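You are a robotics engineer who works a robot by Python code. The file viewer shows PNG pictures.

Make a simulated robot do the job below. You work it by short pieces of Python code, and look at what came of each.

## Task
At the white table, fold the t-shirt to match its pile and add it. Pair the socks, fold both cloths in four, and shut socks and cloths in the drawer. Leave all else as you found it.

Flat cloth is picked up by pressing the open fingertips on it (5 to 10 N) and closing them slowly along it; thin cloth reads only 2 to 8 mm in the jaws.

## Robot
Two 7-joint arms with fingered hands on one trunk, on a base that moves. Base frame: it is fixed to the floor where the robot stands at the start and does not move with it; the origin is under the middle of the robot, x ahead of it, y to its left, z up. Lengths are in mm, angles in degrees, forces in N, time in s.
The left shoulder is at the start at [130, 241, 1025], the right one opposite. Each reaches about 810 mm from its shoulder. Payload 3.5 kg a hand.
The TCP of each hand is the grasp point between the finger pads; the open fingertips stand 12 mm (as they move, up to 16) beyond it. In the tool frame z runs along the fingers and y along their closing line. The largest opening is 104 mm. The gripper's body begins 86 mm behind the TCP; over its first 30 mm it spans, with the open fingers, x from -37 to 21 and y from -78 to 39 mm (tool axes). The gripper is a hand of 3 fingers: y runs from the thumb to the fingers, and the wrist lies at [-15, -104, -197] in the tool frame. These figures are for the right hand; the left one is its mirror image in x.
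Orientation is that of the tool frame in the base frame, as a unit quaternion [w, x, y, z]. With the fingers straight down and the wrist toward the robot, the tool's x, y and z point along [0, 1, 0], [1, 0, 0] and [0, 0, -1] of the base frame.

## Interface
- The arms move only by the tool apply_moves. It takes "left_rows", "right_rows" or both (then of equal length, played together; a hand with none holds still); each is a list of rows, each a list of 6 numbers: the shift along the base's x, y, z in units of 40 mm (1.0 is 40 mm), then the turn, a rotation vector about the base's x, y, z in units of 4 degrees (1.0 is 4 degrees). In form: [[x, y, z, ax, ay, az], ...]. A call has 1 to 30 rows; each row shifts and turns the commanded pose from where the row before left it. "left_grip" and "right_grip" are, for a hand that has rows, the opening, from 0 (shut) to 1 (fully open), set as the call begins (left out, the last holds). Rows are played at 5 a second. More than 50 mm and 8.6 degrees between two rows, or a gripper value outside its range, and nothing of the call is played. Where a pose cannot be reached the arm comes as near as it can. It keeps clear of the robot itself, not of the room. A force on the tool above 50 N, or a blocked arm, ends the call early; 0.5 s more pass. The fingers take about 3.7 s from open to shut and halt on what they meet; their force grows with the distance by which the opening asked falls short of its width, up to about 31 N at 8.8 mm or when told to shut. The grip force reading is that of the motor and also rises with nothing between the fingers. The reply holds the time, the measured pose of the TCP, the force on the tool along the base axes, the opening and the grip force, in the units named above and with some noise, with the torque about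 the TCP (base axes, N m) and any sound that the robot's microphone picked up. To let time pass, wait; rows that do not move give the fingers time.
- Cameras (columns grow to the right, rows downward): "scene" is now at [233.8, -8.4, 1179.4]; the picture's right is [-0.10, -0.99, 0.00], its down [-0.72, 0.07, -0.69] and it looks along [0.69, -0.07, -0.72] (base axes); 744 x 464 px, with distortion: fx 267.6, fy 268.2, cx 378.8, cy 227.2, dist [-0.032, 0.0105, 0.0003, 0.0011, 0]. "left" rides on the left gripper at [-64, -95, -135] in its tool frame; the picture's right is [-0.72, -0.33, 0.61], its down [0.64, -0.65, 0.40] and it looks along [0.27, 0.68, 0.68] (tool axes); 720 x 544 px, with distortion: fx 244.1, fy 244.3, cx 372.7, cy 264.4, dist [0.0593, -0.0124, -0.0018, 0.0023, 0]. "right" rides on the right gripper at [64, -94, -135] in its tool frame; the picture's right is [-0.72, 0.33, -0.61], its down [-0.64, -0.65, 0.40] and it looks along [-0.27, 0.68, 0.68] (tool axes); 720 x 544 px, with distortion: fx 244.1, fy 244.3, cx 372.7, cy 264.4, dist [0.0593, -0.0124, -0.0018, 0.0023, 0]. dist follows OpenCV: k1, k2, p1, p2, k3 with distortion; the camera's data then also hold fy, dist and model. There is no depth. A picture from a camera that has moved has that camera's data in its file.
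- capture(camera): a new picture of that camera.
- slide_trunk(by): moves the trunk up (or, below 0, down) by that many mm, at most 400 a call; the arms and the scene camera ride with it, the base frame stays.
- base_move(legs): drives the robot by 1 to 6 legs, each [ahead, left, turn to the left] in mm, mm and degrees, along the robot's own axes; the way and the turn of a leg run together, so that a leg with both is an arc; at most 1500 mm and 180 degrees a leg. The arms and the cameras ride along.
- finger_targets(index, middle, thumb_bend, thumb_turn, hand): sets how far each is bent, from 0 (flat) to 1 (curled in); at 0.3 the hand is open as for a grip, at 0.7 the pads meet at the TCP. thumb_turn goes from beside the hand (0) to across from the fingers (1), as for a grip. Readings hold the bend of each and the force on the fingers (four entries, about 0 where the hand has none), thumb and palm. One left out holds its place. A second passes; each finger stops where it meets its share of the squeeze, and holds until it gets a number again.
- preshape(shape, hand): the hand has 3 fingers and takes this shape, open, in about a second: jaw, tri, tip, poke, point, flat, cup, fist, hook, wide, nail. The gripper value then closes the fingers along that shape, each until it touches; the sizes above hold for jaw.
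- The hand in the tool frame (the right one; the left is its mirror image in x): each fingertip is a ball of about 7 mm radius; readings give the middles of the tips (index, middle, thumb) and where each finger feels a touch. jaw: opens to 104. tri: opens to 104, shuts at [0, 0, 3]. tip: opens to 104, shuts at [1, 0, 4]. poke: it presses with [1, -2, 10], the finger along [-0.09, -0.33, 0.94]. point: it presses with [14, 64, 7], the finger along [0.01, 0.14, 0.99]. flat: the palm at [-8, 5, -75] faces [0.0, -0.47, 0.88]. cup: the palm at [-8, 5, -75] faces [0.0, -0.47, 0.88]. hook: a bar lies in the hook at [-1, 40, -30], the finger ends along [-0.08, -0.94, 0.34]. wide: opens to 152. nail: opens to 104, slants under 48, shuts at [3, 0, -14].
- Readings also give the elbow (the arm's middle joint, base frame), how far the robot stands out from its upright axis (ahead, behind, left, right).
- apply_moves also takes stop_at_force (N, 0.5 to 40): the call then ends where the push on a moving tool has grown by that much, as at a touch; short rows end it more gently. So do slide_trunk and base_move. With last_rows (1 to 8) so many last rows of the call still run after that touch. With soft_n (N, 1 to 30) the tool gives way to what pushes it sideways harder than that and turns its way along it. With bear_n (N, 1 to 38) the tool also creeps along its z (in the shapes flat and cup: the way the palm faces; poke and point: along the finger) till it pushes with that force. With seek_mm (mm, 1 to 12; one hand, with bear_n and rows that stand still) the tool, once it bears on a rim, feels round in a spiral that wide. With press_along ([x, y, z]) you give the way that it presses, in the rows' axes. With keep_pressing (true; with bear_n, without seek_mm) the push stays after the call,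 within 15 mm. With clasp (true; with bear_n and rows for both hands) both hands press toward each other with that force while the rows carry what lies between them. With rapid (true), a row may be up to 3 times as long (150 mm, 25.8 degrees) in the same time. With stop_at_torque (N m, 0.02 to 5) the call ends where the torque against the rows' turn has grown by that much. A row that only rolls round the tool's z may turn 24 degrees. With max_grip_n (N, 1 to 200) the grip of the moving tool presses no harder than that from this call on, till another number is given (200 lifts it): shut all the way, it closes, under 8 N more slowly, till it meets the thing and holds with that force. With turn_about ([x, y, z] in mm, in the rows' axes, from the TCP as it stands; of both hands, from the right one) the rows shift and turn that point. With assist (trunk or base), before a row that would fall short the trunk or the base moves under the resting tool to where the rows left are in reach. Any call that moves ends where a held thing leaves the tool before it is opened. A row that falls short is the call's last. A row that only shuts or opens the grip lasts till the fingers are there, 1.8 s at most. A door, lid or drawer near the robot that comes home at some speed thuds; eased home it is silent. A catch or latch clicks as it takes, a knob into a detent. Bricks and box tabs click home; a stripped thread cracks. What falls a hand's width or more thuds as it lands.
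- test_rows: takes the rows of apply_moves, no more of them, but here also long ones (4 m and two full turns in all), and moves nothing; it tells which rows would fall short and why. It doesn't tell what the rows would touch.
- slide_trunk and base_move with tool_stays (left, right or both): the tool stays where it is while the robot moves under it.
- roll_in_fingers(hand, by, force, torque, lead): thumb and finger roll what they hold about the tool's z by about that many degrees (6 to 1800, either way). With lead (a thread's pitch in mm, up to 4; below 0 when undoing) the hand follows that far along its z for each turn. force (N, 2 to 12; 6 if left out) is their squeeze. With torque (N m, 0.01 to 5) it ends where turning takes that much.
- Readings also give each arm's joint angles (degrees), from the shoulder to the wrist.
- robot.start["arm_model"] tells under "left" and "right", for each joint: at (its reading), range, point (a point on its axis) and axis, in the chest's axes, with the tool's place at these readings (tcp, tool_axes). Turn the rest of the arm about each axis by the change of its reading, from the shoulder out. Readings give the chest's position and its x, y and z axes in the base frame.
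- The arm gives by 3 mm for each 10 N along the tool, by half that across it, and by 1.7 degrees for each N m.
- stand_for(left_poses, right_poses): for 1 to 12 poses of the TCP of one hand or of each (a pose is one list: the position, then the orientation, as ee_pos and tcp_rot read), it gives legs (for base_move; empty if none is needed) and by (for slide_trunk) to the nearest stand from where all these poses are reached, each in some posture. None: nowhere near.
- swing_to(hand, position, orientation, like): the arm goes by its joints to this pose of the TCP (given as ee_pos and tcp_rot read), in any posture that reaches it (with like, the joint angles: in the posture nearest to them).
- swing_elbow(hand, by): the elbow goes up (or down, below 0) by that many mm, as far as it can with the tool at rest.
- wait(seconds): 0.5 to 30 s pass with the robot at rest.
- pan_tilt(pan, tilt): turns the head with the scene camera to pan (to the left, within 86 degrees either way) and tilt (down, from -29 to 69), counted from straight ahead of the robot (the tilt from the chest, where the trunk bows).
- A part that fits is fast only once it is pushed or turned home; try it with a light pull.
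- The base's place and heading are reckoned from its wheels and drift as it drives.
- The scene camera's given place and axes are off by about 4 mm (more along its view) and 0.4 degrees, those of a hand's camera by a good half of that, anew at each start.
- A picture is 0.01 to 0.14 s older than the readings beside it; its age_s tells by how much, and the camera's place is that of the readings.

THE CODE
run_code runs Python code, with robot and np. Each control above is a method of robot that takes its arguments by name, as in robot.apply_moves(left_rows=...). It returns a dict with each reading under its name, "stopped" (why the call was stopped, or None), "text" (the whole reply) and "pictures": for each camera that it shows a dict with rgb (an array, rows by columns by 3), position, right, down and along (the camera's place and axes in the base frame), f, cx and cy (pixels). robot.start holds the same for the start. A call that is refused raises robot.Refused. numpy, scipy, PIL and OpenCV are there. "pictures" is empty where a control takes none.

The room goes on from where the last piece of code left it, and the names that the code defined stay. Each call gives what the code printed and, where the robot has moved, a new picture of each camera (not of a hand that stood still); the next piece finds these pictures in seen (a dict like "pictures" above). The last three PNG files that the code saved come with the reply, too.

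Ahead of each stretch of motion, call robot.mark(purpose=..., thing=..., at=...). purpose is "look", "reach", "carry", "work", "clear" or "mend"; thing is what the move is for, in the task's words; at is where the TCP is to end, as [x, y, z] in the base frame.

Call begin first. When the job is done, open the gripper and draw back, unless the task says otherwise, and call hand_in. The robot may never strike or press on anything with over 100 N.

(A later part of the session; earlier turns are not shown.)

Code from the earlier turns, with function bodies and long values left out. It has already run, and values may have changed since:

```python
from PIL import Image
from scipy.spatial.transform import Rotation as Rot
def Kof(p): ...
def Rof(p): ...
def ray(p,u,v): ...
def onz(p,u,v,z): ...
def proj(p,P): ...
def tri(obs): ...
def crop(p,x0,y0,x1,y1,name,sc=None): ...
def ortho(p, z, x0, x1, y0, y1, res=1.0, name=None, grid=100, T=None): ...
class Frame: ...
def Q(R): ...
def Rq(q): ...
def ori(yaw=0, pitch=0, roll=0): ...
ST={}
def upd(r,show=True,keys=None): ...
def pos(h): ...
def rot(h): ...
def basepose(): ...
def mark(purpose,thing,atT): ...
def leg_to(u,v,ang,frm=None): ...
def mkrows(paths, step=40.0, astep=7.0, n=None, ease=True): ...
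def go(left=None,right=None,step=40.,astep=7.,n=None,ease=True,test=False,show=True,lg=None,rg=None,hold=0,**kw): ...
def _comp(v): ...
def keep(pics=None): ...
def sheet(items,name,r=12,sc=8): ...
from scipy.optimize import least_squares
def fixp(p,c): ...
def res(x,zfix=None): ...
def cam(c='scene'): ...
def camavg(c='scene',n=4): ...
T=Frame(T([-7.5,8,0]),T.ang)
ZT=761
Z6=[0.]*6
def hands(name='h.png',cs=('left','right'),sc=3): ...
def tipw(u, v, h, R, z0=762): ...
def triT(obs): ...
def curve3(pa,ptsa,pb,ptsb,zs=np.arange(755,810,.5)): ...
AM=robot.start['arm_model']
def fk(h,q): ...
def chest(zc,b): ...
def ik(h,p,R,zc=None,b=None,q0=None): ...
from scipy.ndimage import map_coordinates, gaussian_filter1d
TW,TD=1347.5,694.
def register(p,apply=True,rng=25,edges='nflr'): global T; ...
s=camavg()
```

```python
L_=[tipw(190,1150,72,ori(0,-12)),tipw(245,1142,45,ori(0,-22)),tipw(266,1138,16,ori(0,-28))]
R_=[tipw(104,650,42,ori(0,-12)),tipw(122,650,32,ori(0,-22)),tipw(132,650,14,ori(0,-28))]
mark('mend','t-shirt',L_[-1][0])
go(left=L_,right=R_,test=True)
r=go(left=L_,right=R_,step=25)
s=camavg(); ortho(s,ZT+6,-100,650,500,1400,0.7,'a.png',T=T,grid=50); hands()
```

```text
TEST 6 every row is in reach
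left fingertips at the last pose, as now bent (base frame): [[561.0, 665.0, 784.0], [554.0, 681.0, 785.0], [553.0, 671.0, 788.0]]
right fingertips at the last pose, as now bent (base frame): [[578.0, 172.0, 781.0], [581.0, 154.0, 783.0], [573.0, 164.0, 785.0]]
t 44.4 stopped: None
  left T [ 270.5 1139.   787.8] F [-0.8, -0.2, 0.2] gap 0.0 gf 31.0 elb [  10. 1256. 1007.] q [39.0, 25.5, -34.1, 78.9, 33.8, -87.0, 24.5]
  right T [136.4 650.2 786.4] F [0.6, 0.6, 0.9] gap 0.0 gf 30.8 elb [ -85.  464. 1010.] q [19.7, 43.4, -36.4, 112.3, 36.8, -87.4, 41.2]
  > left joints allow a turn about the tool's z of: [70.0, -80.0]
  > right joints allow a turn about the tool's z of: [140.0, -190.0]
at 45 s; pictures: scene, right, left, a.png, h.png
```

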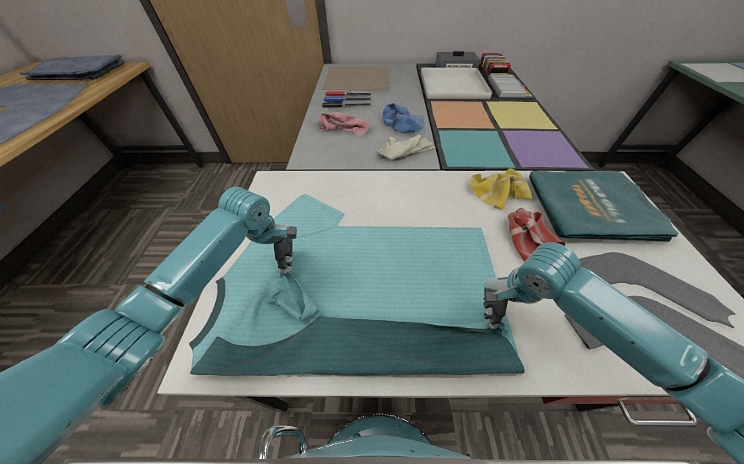

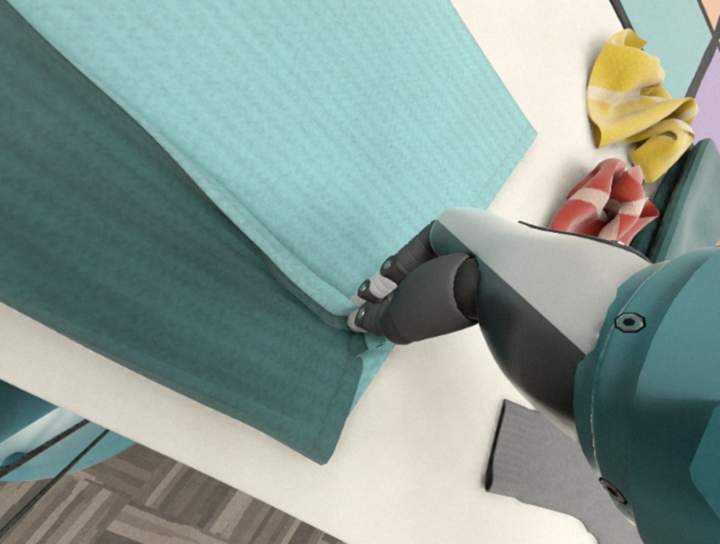

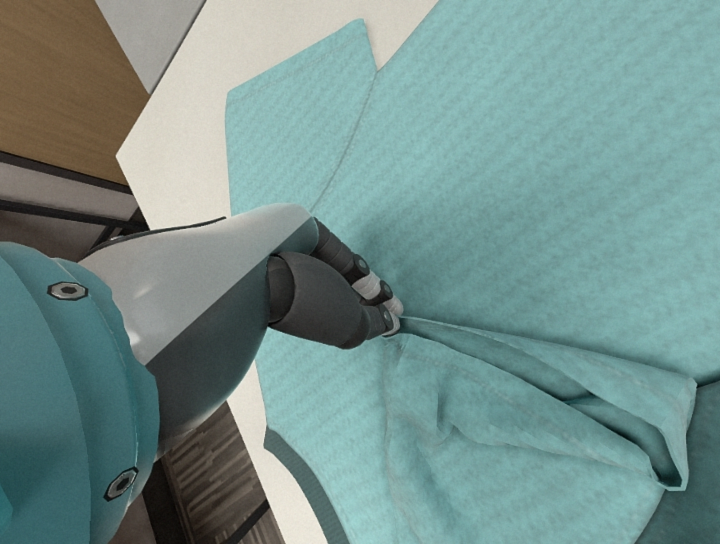

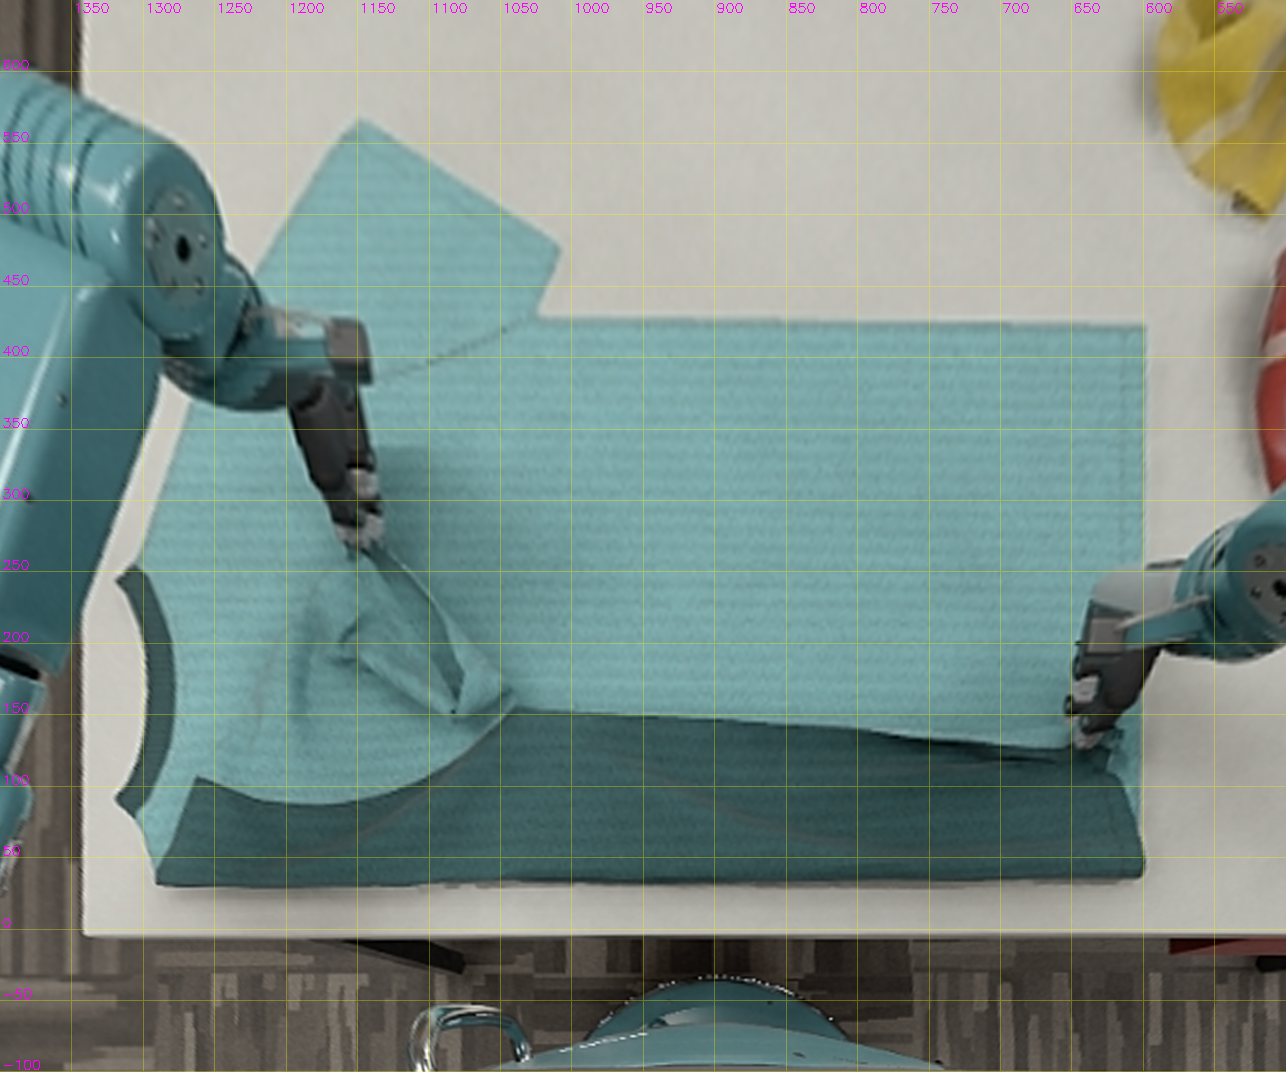

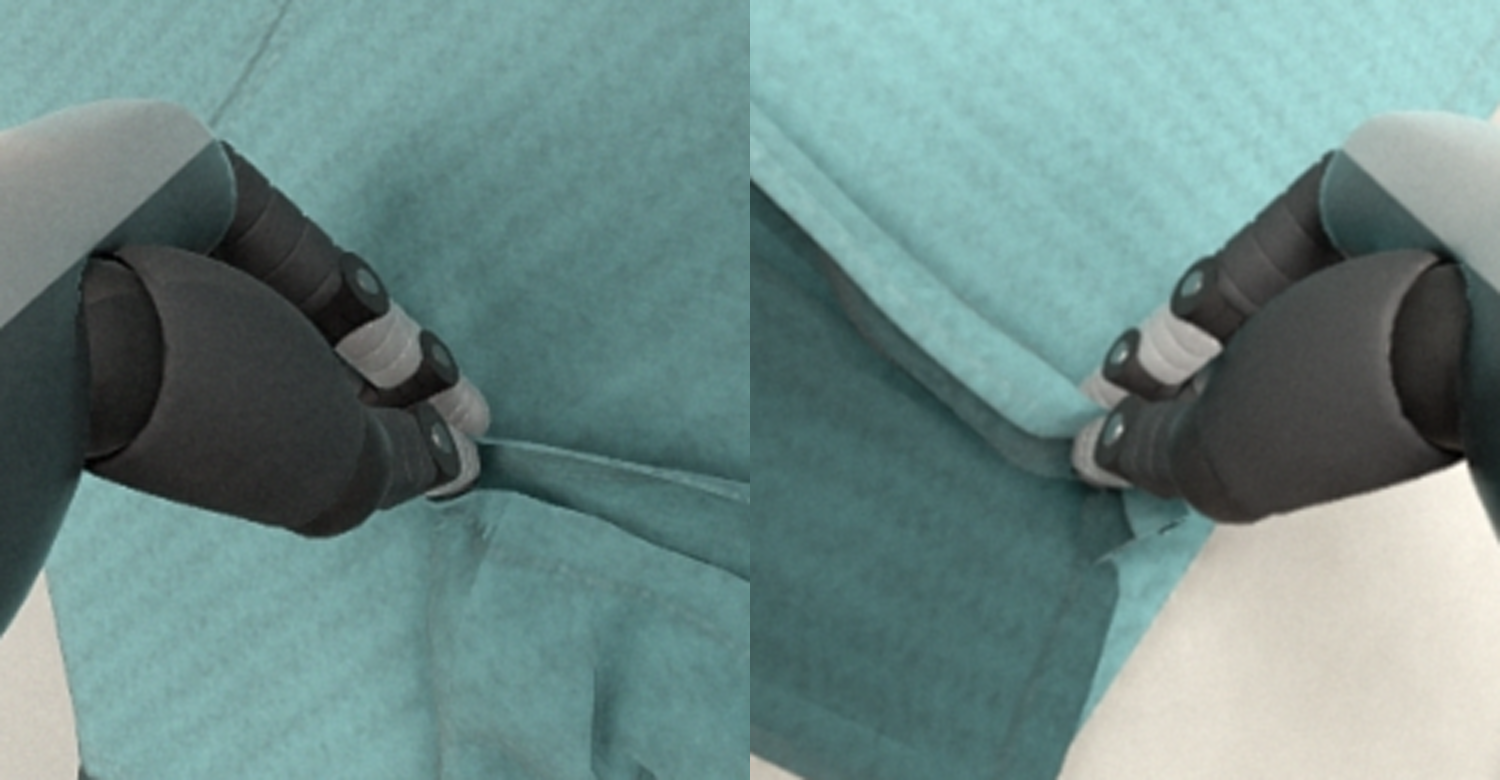

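```python
pl,pr=pos('left'),pos('right')
mark('clear','t-shirt',pr+[130,0,80])
upd(robot.apply_moves(left_rows=[Z6]*2,right_rows=[Z6]*2,left_grip=.22,right_grip=.22),False)
L_=[(pl+[30,0,8],ori(0,-20)),(pl+[100,5,90],ori(0,0))]
R_=[(pr+[35,0,4],ori(0,-20)),(pr+[140,-20,90],ori(0,0))]
r=go(left=L_,right=R_,step=30)
s=camavg(); ortho(s,ZT+3,-100,650,500,1400,0.7,'a.png',T=T,grid=50)
```

```text
t 48.9 stopped: None
  left T [ 370.4 1143.9  878. ] F [-0.7, 0.0, -0.5] gap 24.5 gf 0.1 elb [  16. 1268. 1019.] q [41.3, 27.8, -30.9, 88.7, 23.5, -73.5, 27.5]
  right T [276.7 630.2 876.3] F [-0.6, 0.0, -0.3] gap 24.5 gf 0.0 elb [ -56.  459. 1028.] q [28.0, 44.5, -31.6, 112.3, 27.2, -74.3, 39.3]
  > left joints allow a turn about the tool's z of: [90.0, -110.0]
  > right joints allow a turn about the tool's z of: [60.0, -200.0]
at 49 s; pictures: scene, right, left, a.png
```

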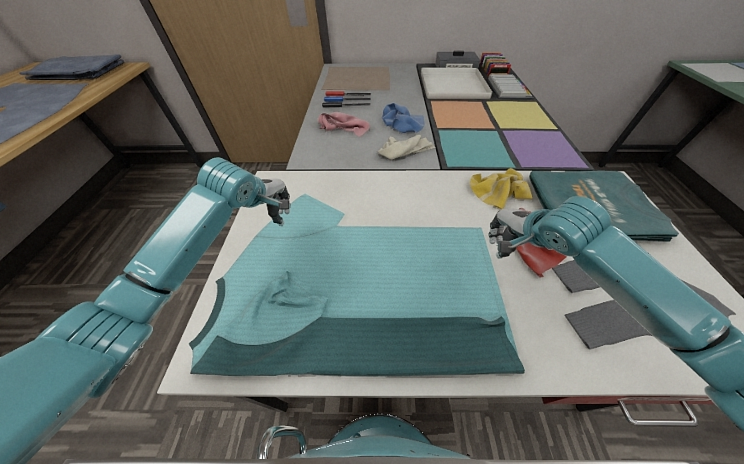

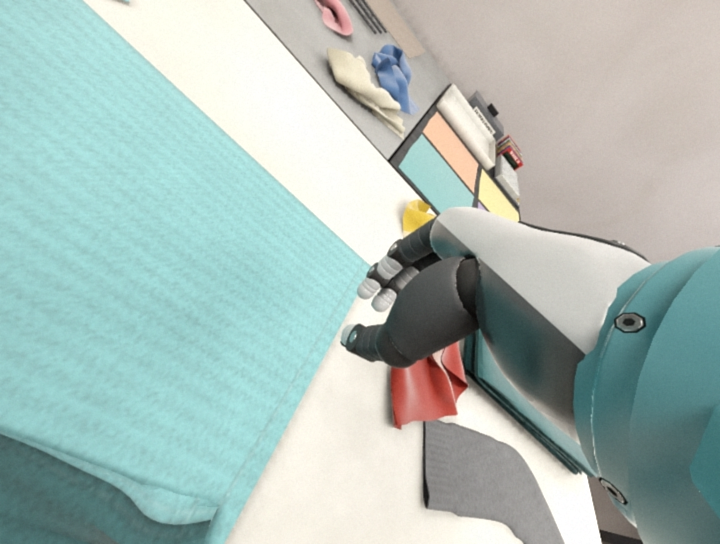

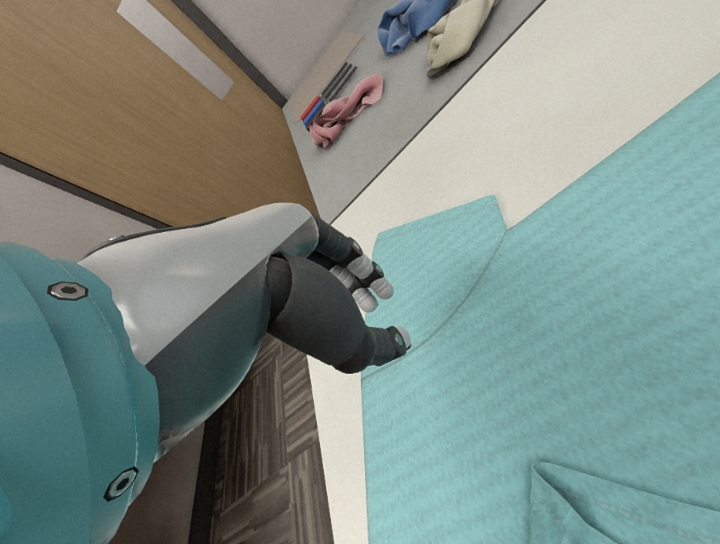

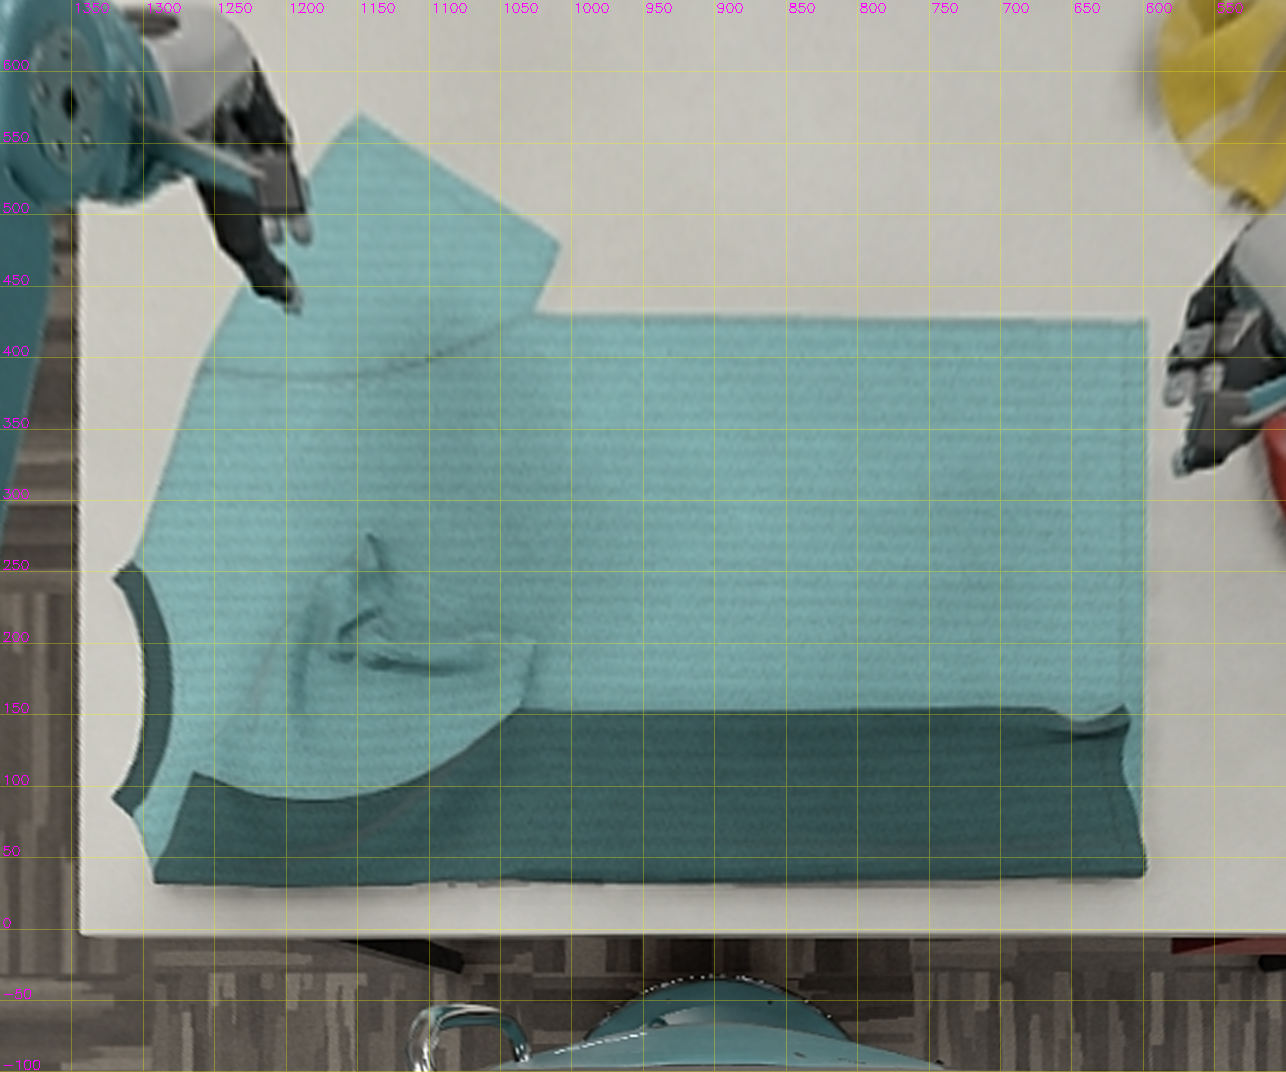

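```python
upd(robot.capture(camera='scene'),False)
print(pos('left'),pos('right'),basepose())
mark('reach','t-shirt',[537,1147,773])
r=upd(robot.slide_trunk(by=-120,tool_stays='both')); print(r['chest position'],r['chest axes'])
L_=[([520,1147,830],ori(0,3)),([537,1147,795],ori(0,3))]; R_=[([390,622,830],ori()),([403,622,795],ori())]
go(left=L_,right=R_,test=True)
r=go(left=L_,right=R_,step=35)
l=cam('left'); rr=cam('right')
a=ortho(l,ZT+2,440,640,1040,1260,.33,T=T,grid=20); b=ortho(rr,ZT+2,320,520,520,740,.33,T=T,grid=20)
Image.fromarray(np.hstack([a,b])).save('a.png')
```

```text
[ 370.44298127 1143.9230074   878.        ] [276.73938959 630.20879998 876.3       ] [-2.20051011e+02  9.00413737e+02 -8.69121112e-02]
t 51.3 stopped: None
  left T [ 369.4 1144.7  879.4] F [-0.8, 0.4, 0.1] gap 24.5 gf 0.0 elb [  68. 1291.  928.] q [53.7, 32.2, -26.1, 107.2, 30.6, -95.3, 31.0]
  right T [276.3 630.6 878. ] F [0.5, -0.1, 0.4] gap 24.5 gf 0.0 elb [  1. 439. 941.] q [42.0, 49.1, -23.0, 129.3, 40.0, -95.3, 42.7]
[238.1, 317.7, 1111.8] [[0.9304, 0.297, -0.215], [-0.3041, 0.9526, 0.0], [0.2048, 0.0654, 0.9766]]
TEST 6 every row is in reach
left fingertips at the last pose, as now bent (base frame): [[833.0, 759.0, 790.0], [827.0, 776.0, 790.0], [794.0, 753.0, 789.0]]
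right fingertips at the last pose, as now bent (base frame): [[859.0, 230.0, 790.0], [865.0, 214.0, 790.0], [824.0, 213.0, 791.0]]
t 53.0 stopped: None
  left T [ 537.8 1146.2  794. ] F [-0.1, 0.6, 0.0] gap 24.8 gf 0.1 elb [ 146. 1196.  981.] q [72.6, 13.2, -31.5, 42.7, 25.8, -56.8, 12.1]
  right T [403.3 622.2 793.2] F [-0.5, 0.6, 0.8] gap 24.5 gf 0.1 elb [ 51. 495. 922.] q [50.2, 35.8, -31.9, 93.1, 31.1, -75.3, 28.7]
  > left joints allow a turn about the tool's z of: [20.0, -40.0]
  > right joints allow a turn about the tool's z of: [120.0, -90.0]
at 53 s; pictures: scene, right, left, a.png
```

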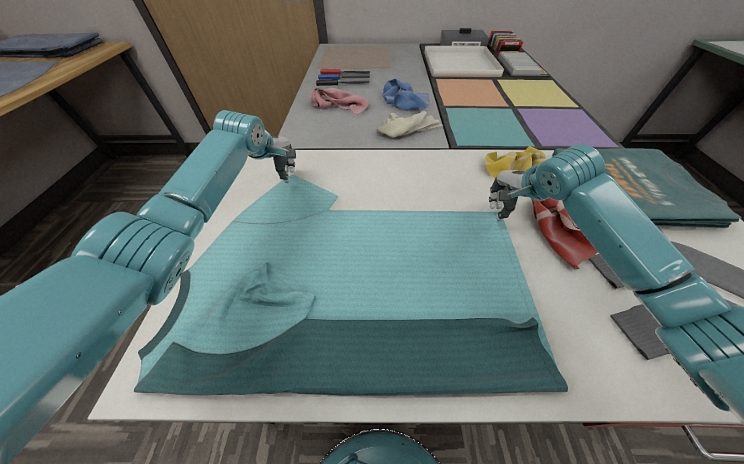

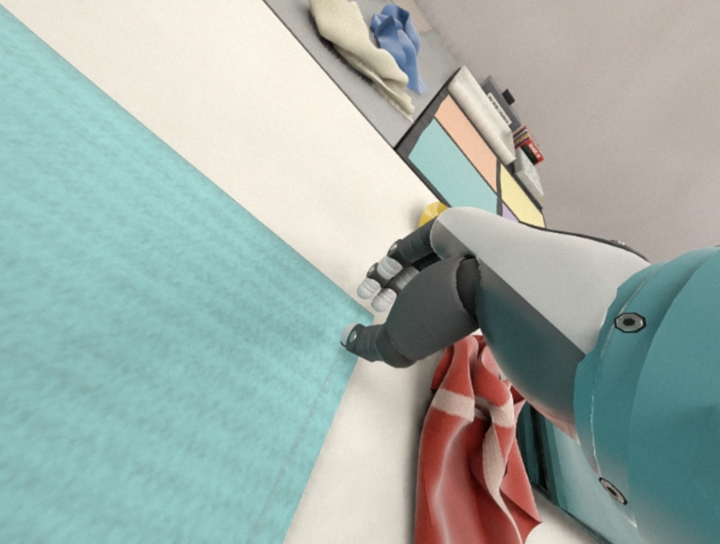

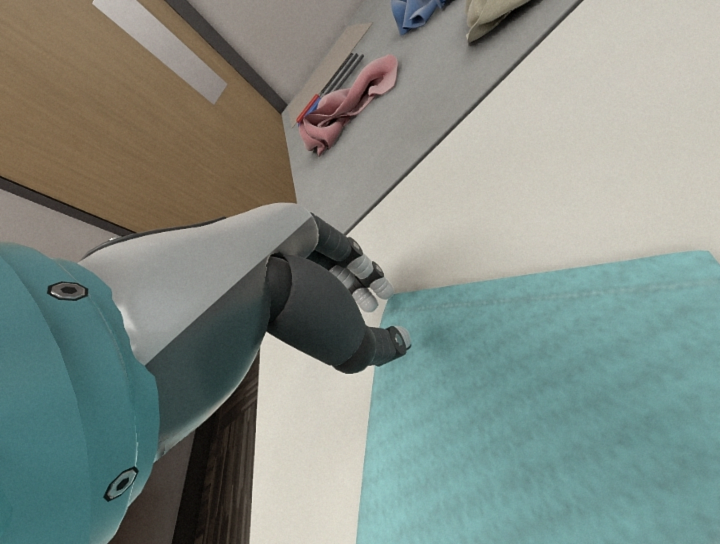

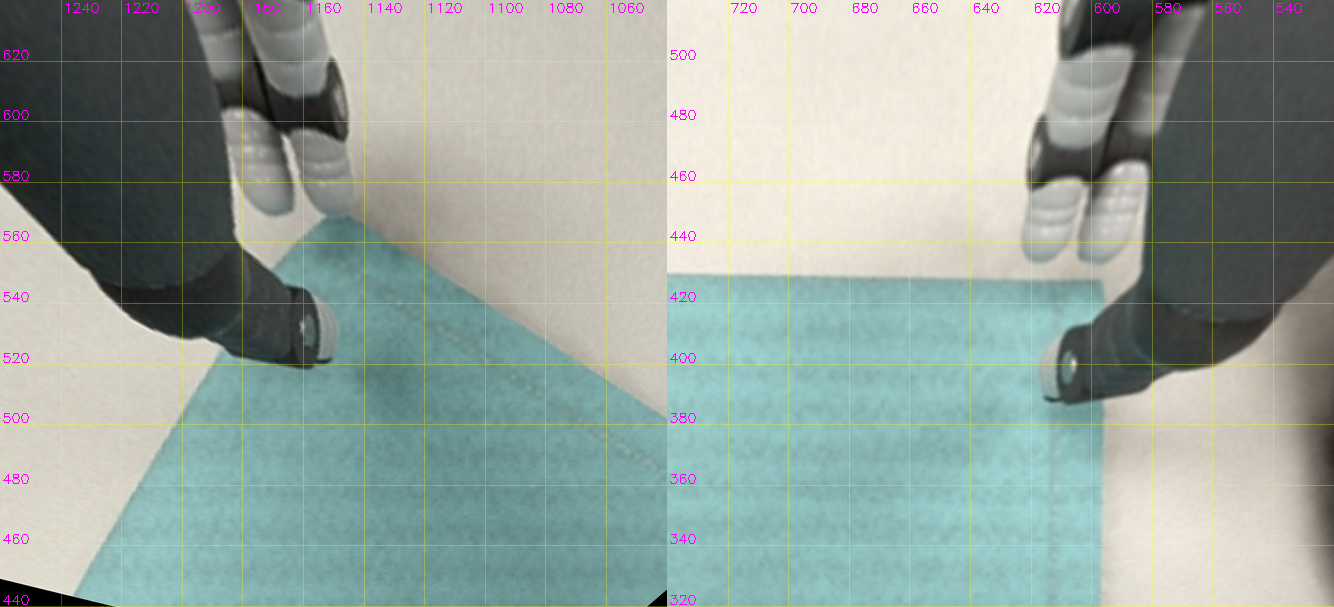

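```python
def rowT(du,dv,dz=0.): return list(T.R@np.array([du,dv,dz])/40)+[0.,0.,0.]
mark('work','t-shirt',[530,1146,773])
go(left=[([538,1146,776],ori(0,2))],right=[([402,619,776],ori())],step=15,show=False)
upd(robot.apply_moves(left_rows=[Z6]*3,right_rows=[Z6]*3,bear_n=7))
rw=[rowT(-2.8,0)]*4+[Z6]*3
r=upd(robot.apply_moves(left_rows=rw,right_rows=rw,bear_n=7,left_grip=0,right_grip=0))
print(r['left_fingertips'],r['right_fingertips'])
pl,pr=pos('left'),pos('right')
L_=[tipw(505,1146,45,ori(0,5))]; R_=[tipw(380,619,24,ori(0,5))]
r=go(left=L_,right=R_,step=20)
hands()
```

```text
t 55.1 stopped: None
  left T [ 537.5 1146.2  772.2] F [-1.0, 0.1, 4.5] gap 22.0 gf 3.8 elb [ 149. 1185.  983.] q [73.2, 11.3, -31.5, 35.9, 26.2, -52.6, 10.1]
  right T [401.7 619.3 773.5] F [-2.0, -0.1, 9.6] gap 22.0 gf 4.7 elb [ 46. 497. 916.] q [48.4, 35.5, -32.1, 91.2, 30.4, -72.3, 28.2]
  > left_mean force: [-0.64, 0.16, 4.16]
  > right_mean force: [-0.48, 0.29, 4.76]
  > left joints allow a turn about the tool's z of: [20.0, -30.0]
  > right joints allow a turn about the tool's z of: [110.0, -90.0]
t 57.1 stopped: None
  left T [ 527.7 1145.5  771.6] F [-0.9, -0.4, 8.6] gap 0.0 gf 30.8 elb [ 138. 1197.  967.] q [69.4, 13.6, -31.4, 44.2, 25.2, -55.5, 12.7]
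  right T [391.  620.2 772.3] F [-0.6, 1.9, 8.1] gap 2.9 gf 30.8 elb [ 37. 491. 913.] q [46.3, 36.7, -31.6, 94.3, 30.1, -72.5, 29.5]
  > left_mean force: [0.16, 0.92, 8.13]
  > right_mean force: [-0.01, 0.82, 7.66]
  > left joints allow a turn about the tool's z of: [20.0, -40.0]
  > right joints allow a turn about the tool's z of: [120.0, -90.0]
[[-5.6, 2.8, 2.8], [9.6, 4.5, 1.8], [2.2, 0.6, -0.7]] [[6.7, 8.1, 3.5], [-10.5, 5.7, 2.5], [0.1, -3.7, 1.1]]
t 58.5 stopped: stopped in row 4 (left hand): the held thing left the tool; the commanded pose is now the measured one
  left T [ 508.3 1146.6  802.8] F [-0.3, 0.5, -0.4] gap 0.0 gf 31.6 elb [ 121. 1223.  948.] q [64.5, 18.6, -30.3, 62.0, 24.0, -64.5, 17.5]
  right T [381.2 618.8 786.9] F [-1.1, 0.4, 0.1] gap 0.0 gf 30.7 elb [ 23. 480. 912.] q [43.5, 39.3, -30.2, 101.1, 28.6, -72.5, 31.6]
  > left joints allow a turn about the tool's z of: [50.0, -60.0]
  > right joints allow a turn about the tool's z of: [140.0, -120.0]
  > stopped in row 4 (left hand): the held thing left the tool; the commanded pose is now the measured one
at 59 s; pictures: scene, right, left, h.png
```

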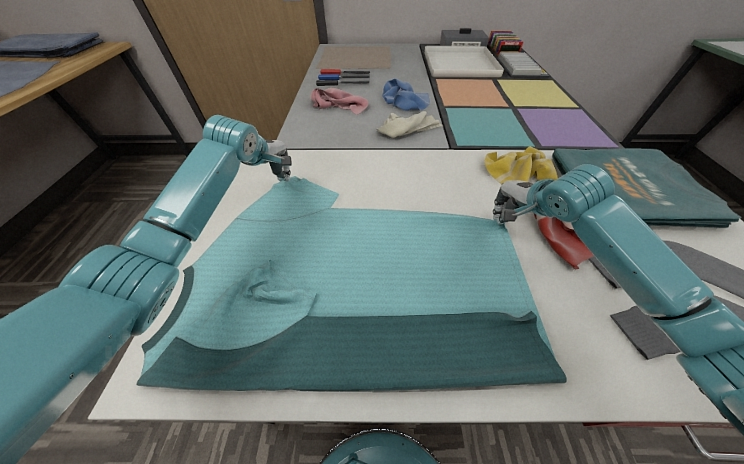

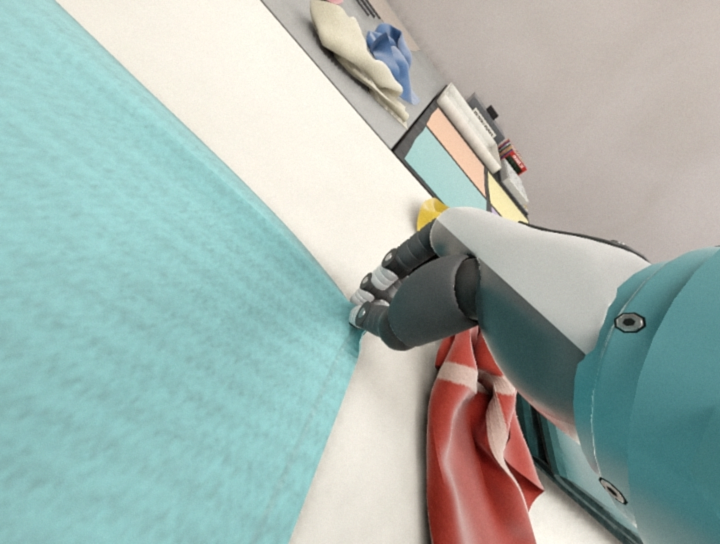

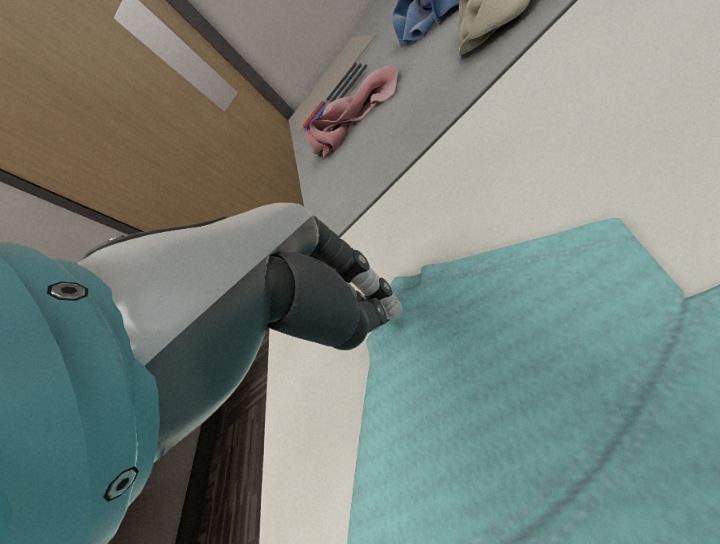

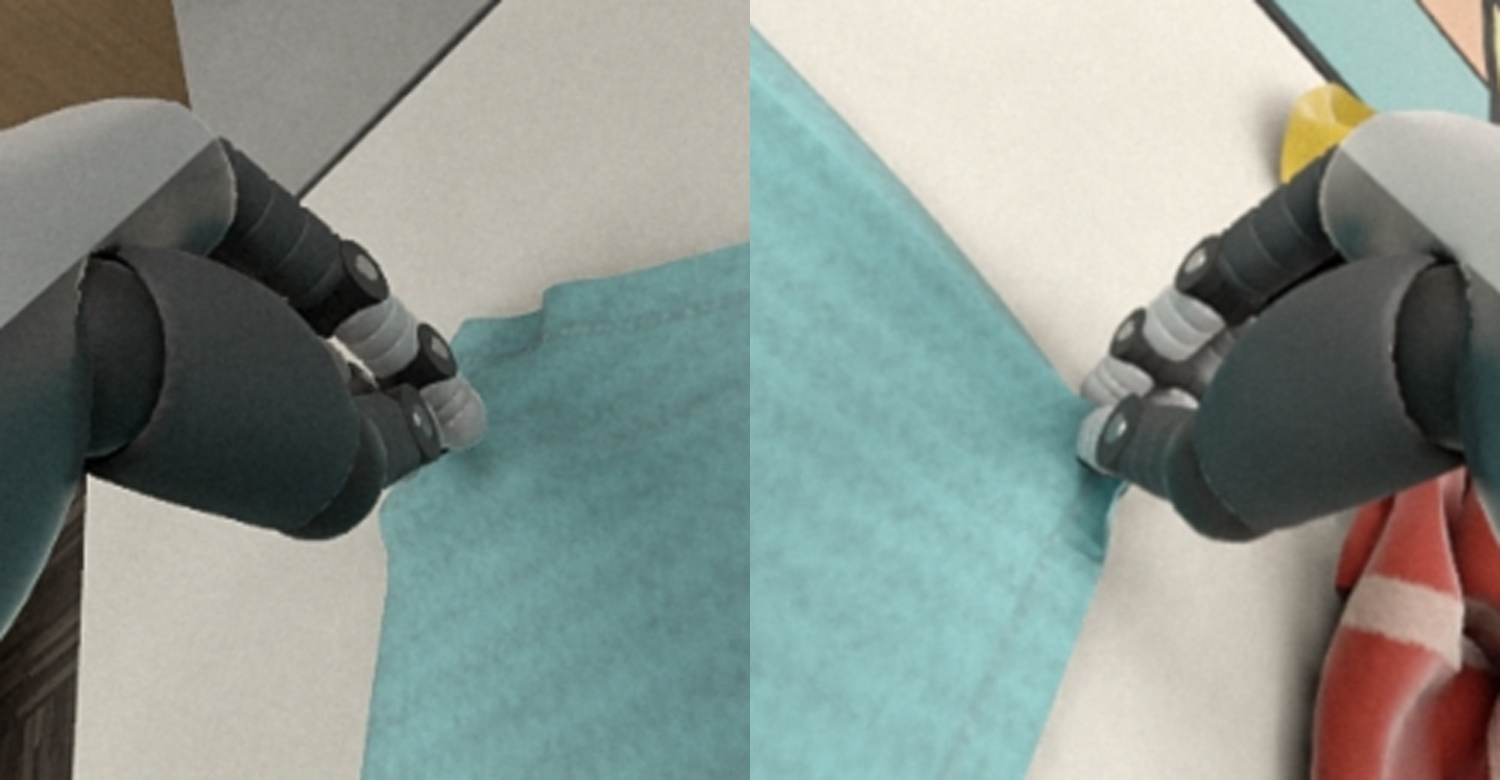

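```python
l=cam('left'); s=camavg()
ortho(l,ZT+3,440,640,1040,1260,.33,'b.png',T=T,grid=20)
ortho(s,ZT+3,-50,650,500,1400,0.7,'a.png',T=T,grid=50)
print(ST['left_fingertips'],ST['right_fingertips'])
```

```text
[[-5.4, -1.2, 2.3], [13.2, 3.5, 1.8], [3.2, 3.0, -0.8]] [[7.7, 6.9, 3.8], [-7.7, 3.9, 3.0], [0.7, -5.3, 2.5]]
at 59 s; pictures: b.png, a.png
```

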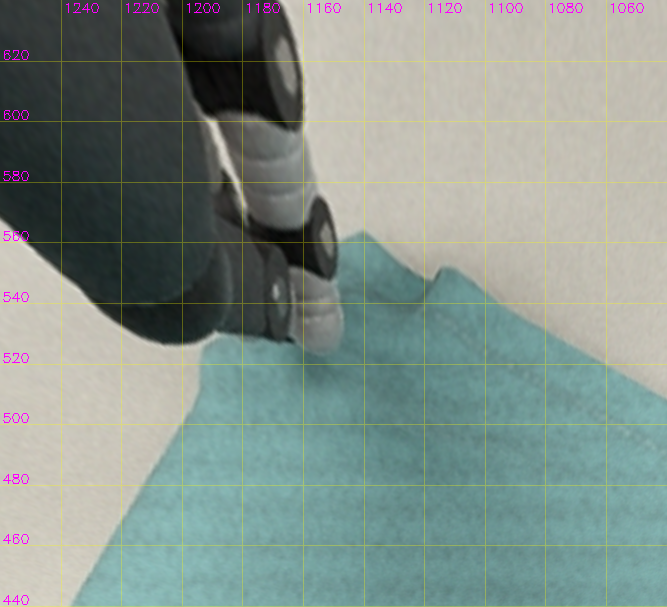

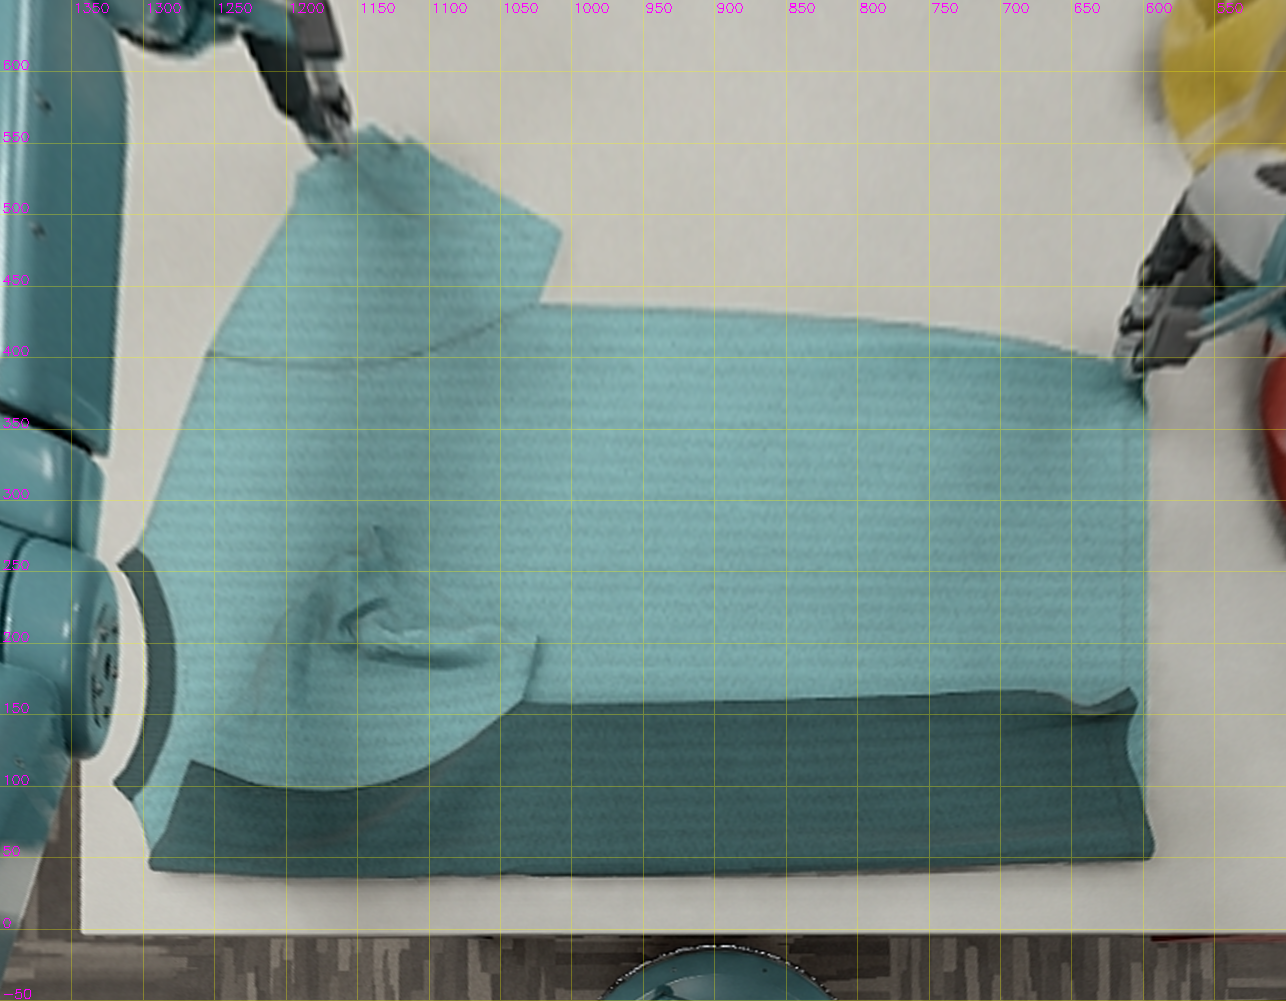

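```python
mark('mend','t-shirt',[522,1140,773])
go(left=[([522,1140,796],ori(0,0))],lg=.4,n=3,hold=3,show=False)
go(left=[([522,1140,776],ori(0,0))],step=12,show=False)
upd(robot.apply_moves(left_rows=[Z6]*3,bear_n=6))
rw=[rowT(-2.3,0)]*7+[Z6]*3
r=upd(robot.apply_moves(left_rows=rw,bear_n=6,left_grip=0,max_grip_n=15))
print(r['left_fingertips'],r['right_fingertips'])
r=go(left=[tipw(490,1140,40,ori(0,4))],step=15)
print(r['left_fingertips'],r['right_fingertips'])
hands()
```

```text
t 62.6 stopped: None
  left T [ 523.  1140.6  773.3] F [-1.9, 0.9, 5.8] gap 41.0 gf 0.0 elb [ 140. 1194.  968.] q [69.8, 13.1, -31.1, 44.6, 25.0, -58.3, 12.9]
  right T [380.7 618.9 786.9] F [0.3, 0.2, -0.2] gap 0.0 gf 31.1 elb [ 23. 480. 912.] q [43.4, 39.3, -30.2, 101.1, 28.6, -72.4, 31.6]
  > left_mean force: [-1.07, 0.57, 3.36]
  > right_mean force: [-0.02, 0.01, 0.04]
  > left joints allow a turn about the tool's z of: [20.0, -40.0]
t 65.2 stopped: None
  left T [ 507.4 1139.9  773.7] F [-0.6, 0.1, 6.5] gap 0.0 gf 15.2 elb [ 128. 1208.  952.] q [65.8, 15.6, -30.8, 53.7, 24.4, -62.2, 15.5]
  right T [380.6 618.8 787.1] F [0.4, 0.0, 0.4] gap 0.0 gf 30.9 elb [ 23. 480. 912.] q [43.4, 39.3, -30.2, 101.1, 28.6, -72.5, 31.6]
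  > left_mean force: [0.42, 0.59, 6.45]
  > right_mean force: [0.29, -0.18, 0.14]
  > left joints allow a turn about the tool's z of: [40.0, -50.0]
[[-7.8, 2.3, 4.0], [11.9, 0.2, 3.9], [0.6, -10.7, 3.2]] [[7.7, 6.9, 3.8], [-7.7, 3.9, 3.0], [0.7, -5.3, 2.5]]
t 66.6 stopped: None
  left T [ 487.5 1140.8  808.1] F [-0.1, 0.4, -0.3] gap 0.0 gf 15.1 elb [ 110. 1231.  936.] q [61.2, 20.1, -29.7, 70.5, 22.8, -69.6, 20.3]
  right T [381.1 618.9 786.9] F [0.1, 0.3, -0.5] gap 0.0 gf 30.8 elb [ 23. 480. 912.] q [43.4, 39.3, -30.2, 101.1, 28.6, -72.5, 31.6]
  > left joints allow a turn about the tool's z of: [60.0, -70.0]
[[-6.2, 2.1, 4.3], [9.9, 0.5, 3.9], [0.3, -11.0, 4.3]] [[7.7, 6.9, 3.8], [-7.7, 3.9, 3.0], [0.7, -5.3, 2.5]]
at 67 s; pictures: scene, left, h.png
```

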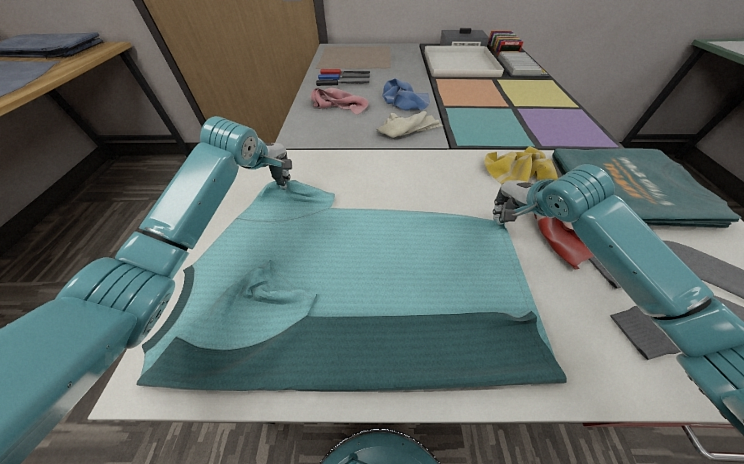

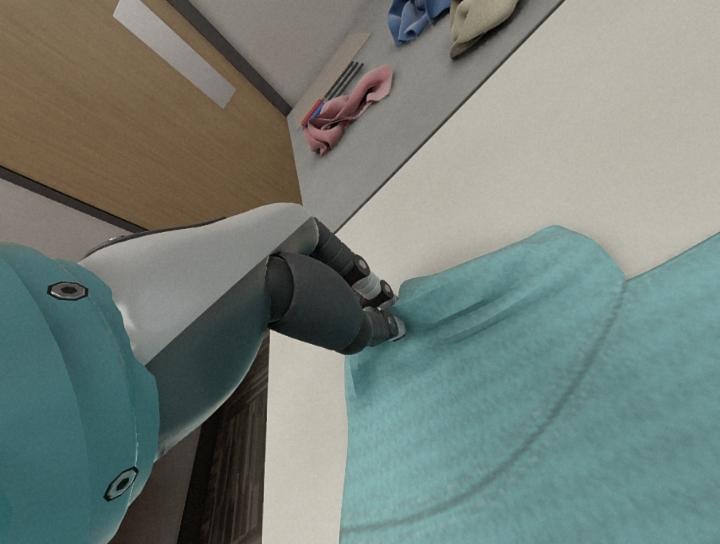

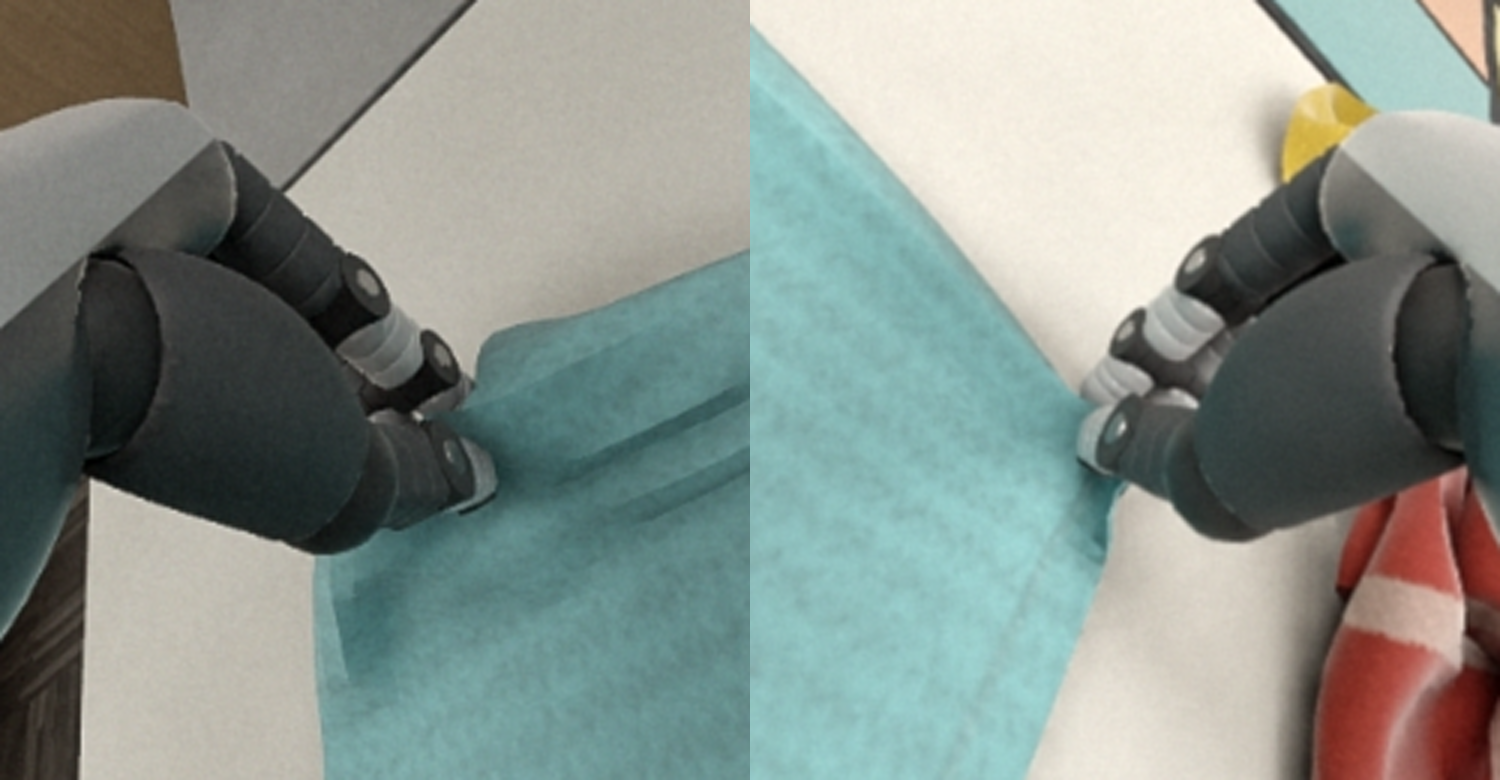

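```python
L_=[tipw(400,1140,112,ori(0,10)),tipw(320,1140,165,ori(0,18)),tipw(232,1140,112,ori(0,24)),tipw(153,1140,24,ori(0,28))]
R_=[tipw(355,619,48,ori(0,10)),tipw(325,619,63,ori(0,18)),tipw(292,619,47,ori(0,24)),tipw(265,619,14,ori(0,28))]
for a,b in zip(L_,R_): print(ik('left',*a),ik('right',*b))
mark('work','t-shirt',L_[-1][0])
t=go(left=L_,right=R_,test=True)
if 'every row is in reach' in t['text']:
    r=go(left=L_,right=R_,step=28)
    s=camavg(); ortho(s,ZT+6,-50,650,500,1400,0.7,'a.png',T=T,grid=50); hands()
```

```text
(0.0, array([ 50.,  30., -24., 109.,  23., -87.,  30.]), array([  63., 1283.,  910.])) (0.0, array([ 37.,  45., -25., 116.,  25., -73.,  37.]), array([ -7., 456., 913.]))
(0.0, array([ 41.,  34., -16., 135.,  21., -97.,  34.]), array([  25., 1304.,  895.])) (0.0, array([ 24.,  48., -19., 128.,  17., -69.,  42.]), array([-52., 443., 906.]))
(53.8, array([ 28.,  60., -27., 141.,  20., -72.,  57.]), array([ -52., 1396.,  958.])) (0.0, array([  7.,  44., -11., 134.,   6., -61.,  41.]), array([-114.,  455.,  884.]))
(36.7, array([-34.,   2.,   5., 141.,  12., -23.,  -7.]), array([-320., 1153.,  881.])) (0.0, array([ -6.,  35.,  -5., 134.,  -3., -48.,  37.]), array([-176.,  490.,  863.]))
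TEST 14 left hand would fall short: row 9, 10, 11, 12, 13, 14 (row 9: joint 4 at its end (1 is at the shoulder); short by 26.0 mm and 1.0 degrees; the last pose is in reach with the trunk moved by 50.0 mm; with assist the robot looks for a place from which the rows are in reach)
left fingertips at the last pose, as now bent (base frame): [[449.0, 629.0, 793.0], [443.0, 645.0, 792.0], [436.0, 632.0, 787.0]]
right fingertips at the last pose, as now bent (base frame): [[713.0, 182.0, 785.0], [715.0, 166.0, 785.0], [704.0, 173.0, 782.0]]
at 67 s; pictures: scene
```

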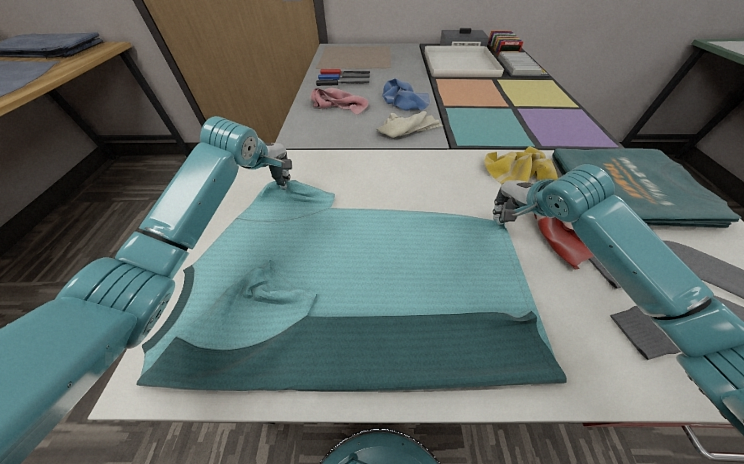

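```python
mark('work','t-shirt',L_[-1][0])
r=go(left=L_[:2],right=R_[:2],step=28)
if not r['stopped']:
    r=upd(robot.slide_trunk(by=140,tool_stays='both'))
    t=go(left=L_[2:],right=R_[2:],test=True)
    if 'every row is in reach' in t['text']:
        r=go(left=L_[2:],right=R_[2:],step=28)
s=camavg(); ortho(s,ZT+6,-50,650,500,1400,0.7,'a.png',T=T,grid=50); hands()
```

```text
t 69.1 stopped: None
  left T [ 316.3 1139.9  937.4] F [0.2, 0.6, -0.4] gap 0.0 gf 15.0 elb [  22. 1316.  907.] q [42.1, 37.3, -18.7, 134.1, 22.4, -94.7, 37.5]
  right T [322.4 619.  835.5] F [-0.7, -0.1, -0.1] gap 0.0 gf 31.3 elb [-51. 438. 913.] q [25.6, 49.1, -21.3, 126.5, 17.6, -67.9, 43.6]
  > left joints allow a turn about the tool's z of: [230.0, -30.0]
  > right joints allow a turn about the tool's z of: [120.0, -230.0]
t 72.0 stopped: None
  left T [ 317.2 1139.8  936.1] F [0.0, 0.7, -0.6] gap 0.0 gf 14.9 elb [ -68. 1302. 1013.] q [22.3, 34.7, -25.8, 115.0, 8.5, -66.1, 38.3]
  right T [322.3 619.1 834.8] F [-0.9, 0.0, 0.1] gap 0.0 gf 30.5 elb [ -91.  486. 1014.] q [17.5, 38.0, -30.2, 98.5, 4.0, -43.8, 44.0]
TEST 7 every row is in reach
left fingertips at the last pose, as now bent (base frame): [[448.0, 629.0, 794.0], [442.0, 645.0, 794.0], [435.0, 632.0, 788.0]]
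right fingertips at the last pose, as now bent (base frame): [[713.0, 181.0, 786.0], [714.0, 166.0, 786.0], [703.0, 173.0, 783.0]]
t 74.6 stopped: None
  left T [ 147.4 1139.7  796.7] F [0.0, 1.0, 0.1] gap 0.0 gf 15.0 elb [-285. 1261.  998.] q [-25.4, 25.1, -15.7, 117.0, -41.8, -27.6, 61.8]
  right T [259.3 618.9 785.8] F [-0.9, 0.3, 0.7] gap 0.0 gf 30.9 elb [-184.  521.  981.] q [-4.0, 29.1, -17.8, 99.5, -23.0, -25.4, 53.7]
  > left joints allow a turn about the tool's z of: [70.0, -30.0]
  > right joints allow a turn about the tool's z of: [40.0, -300.0]
at 75 s; pictures: scene, right, left, a.png, h.png
```

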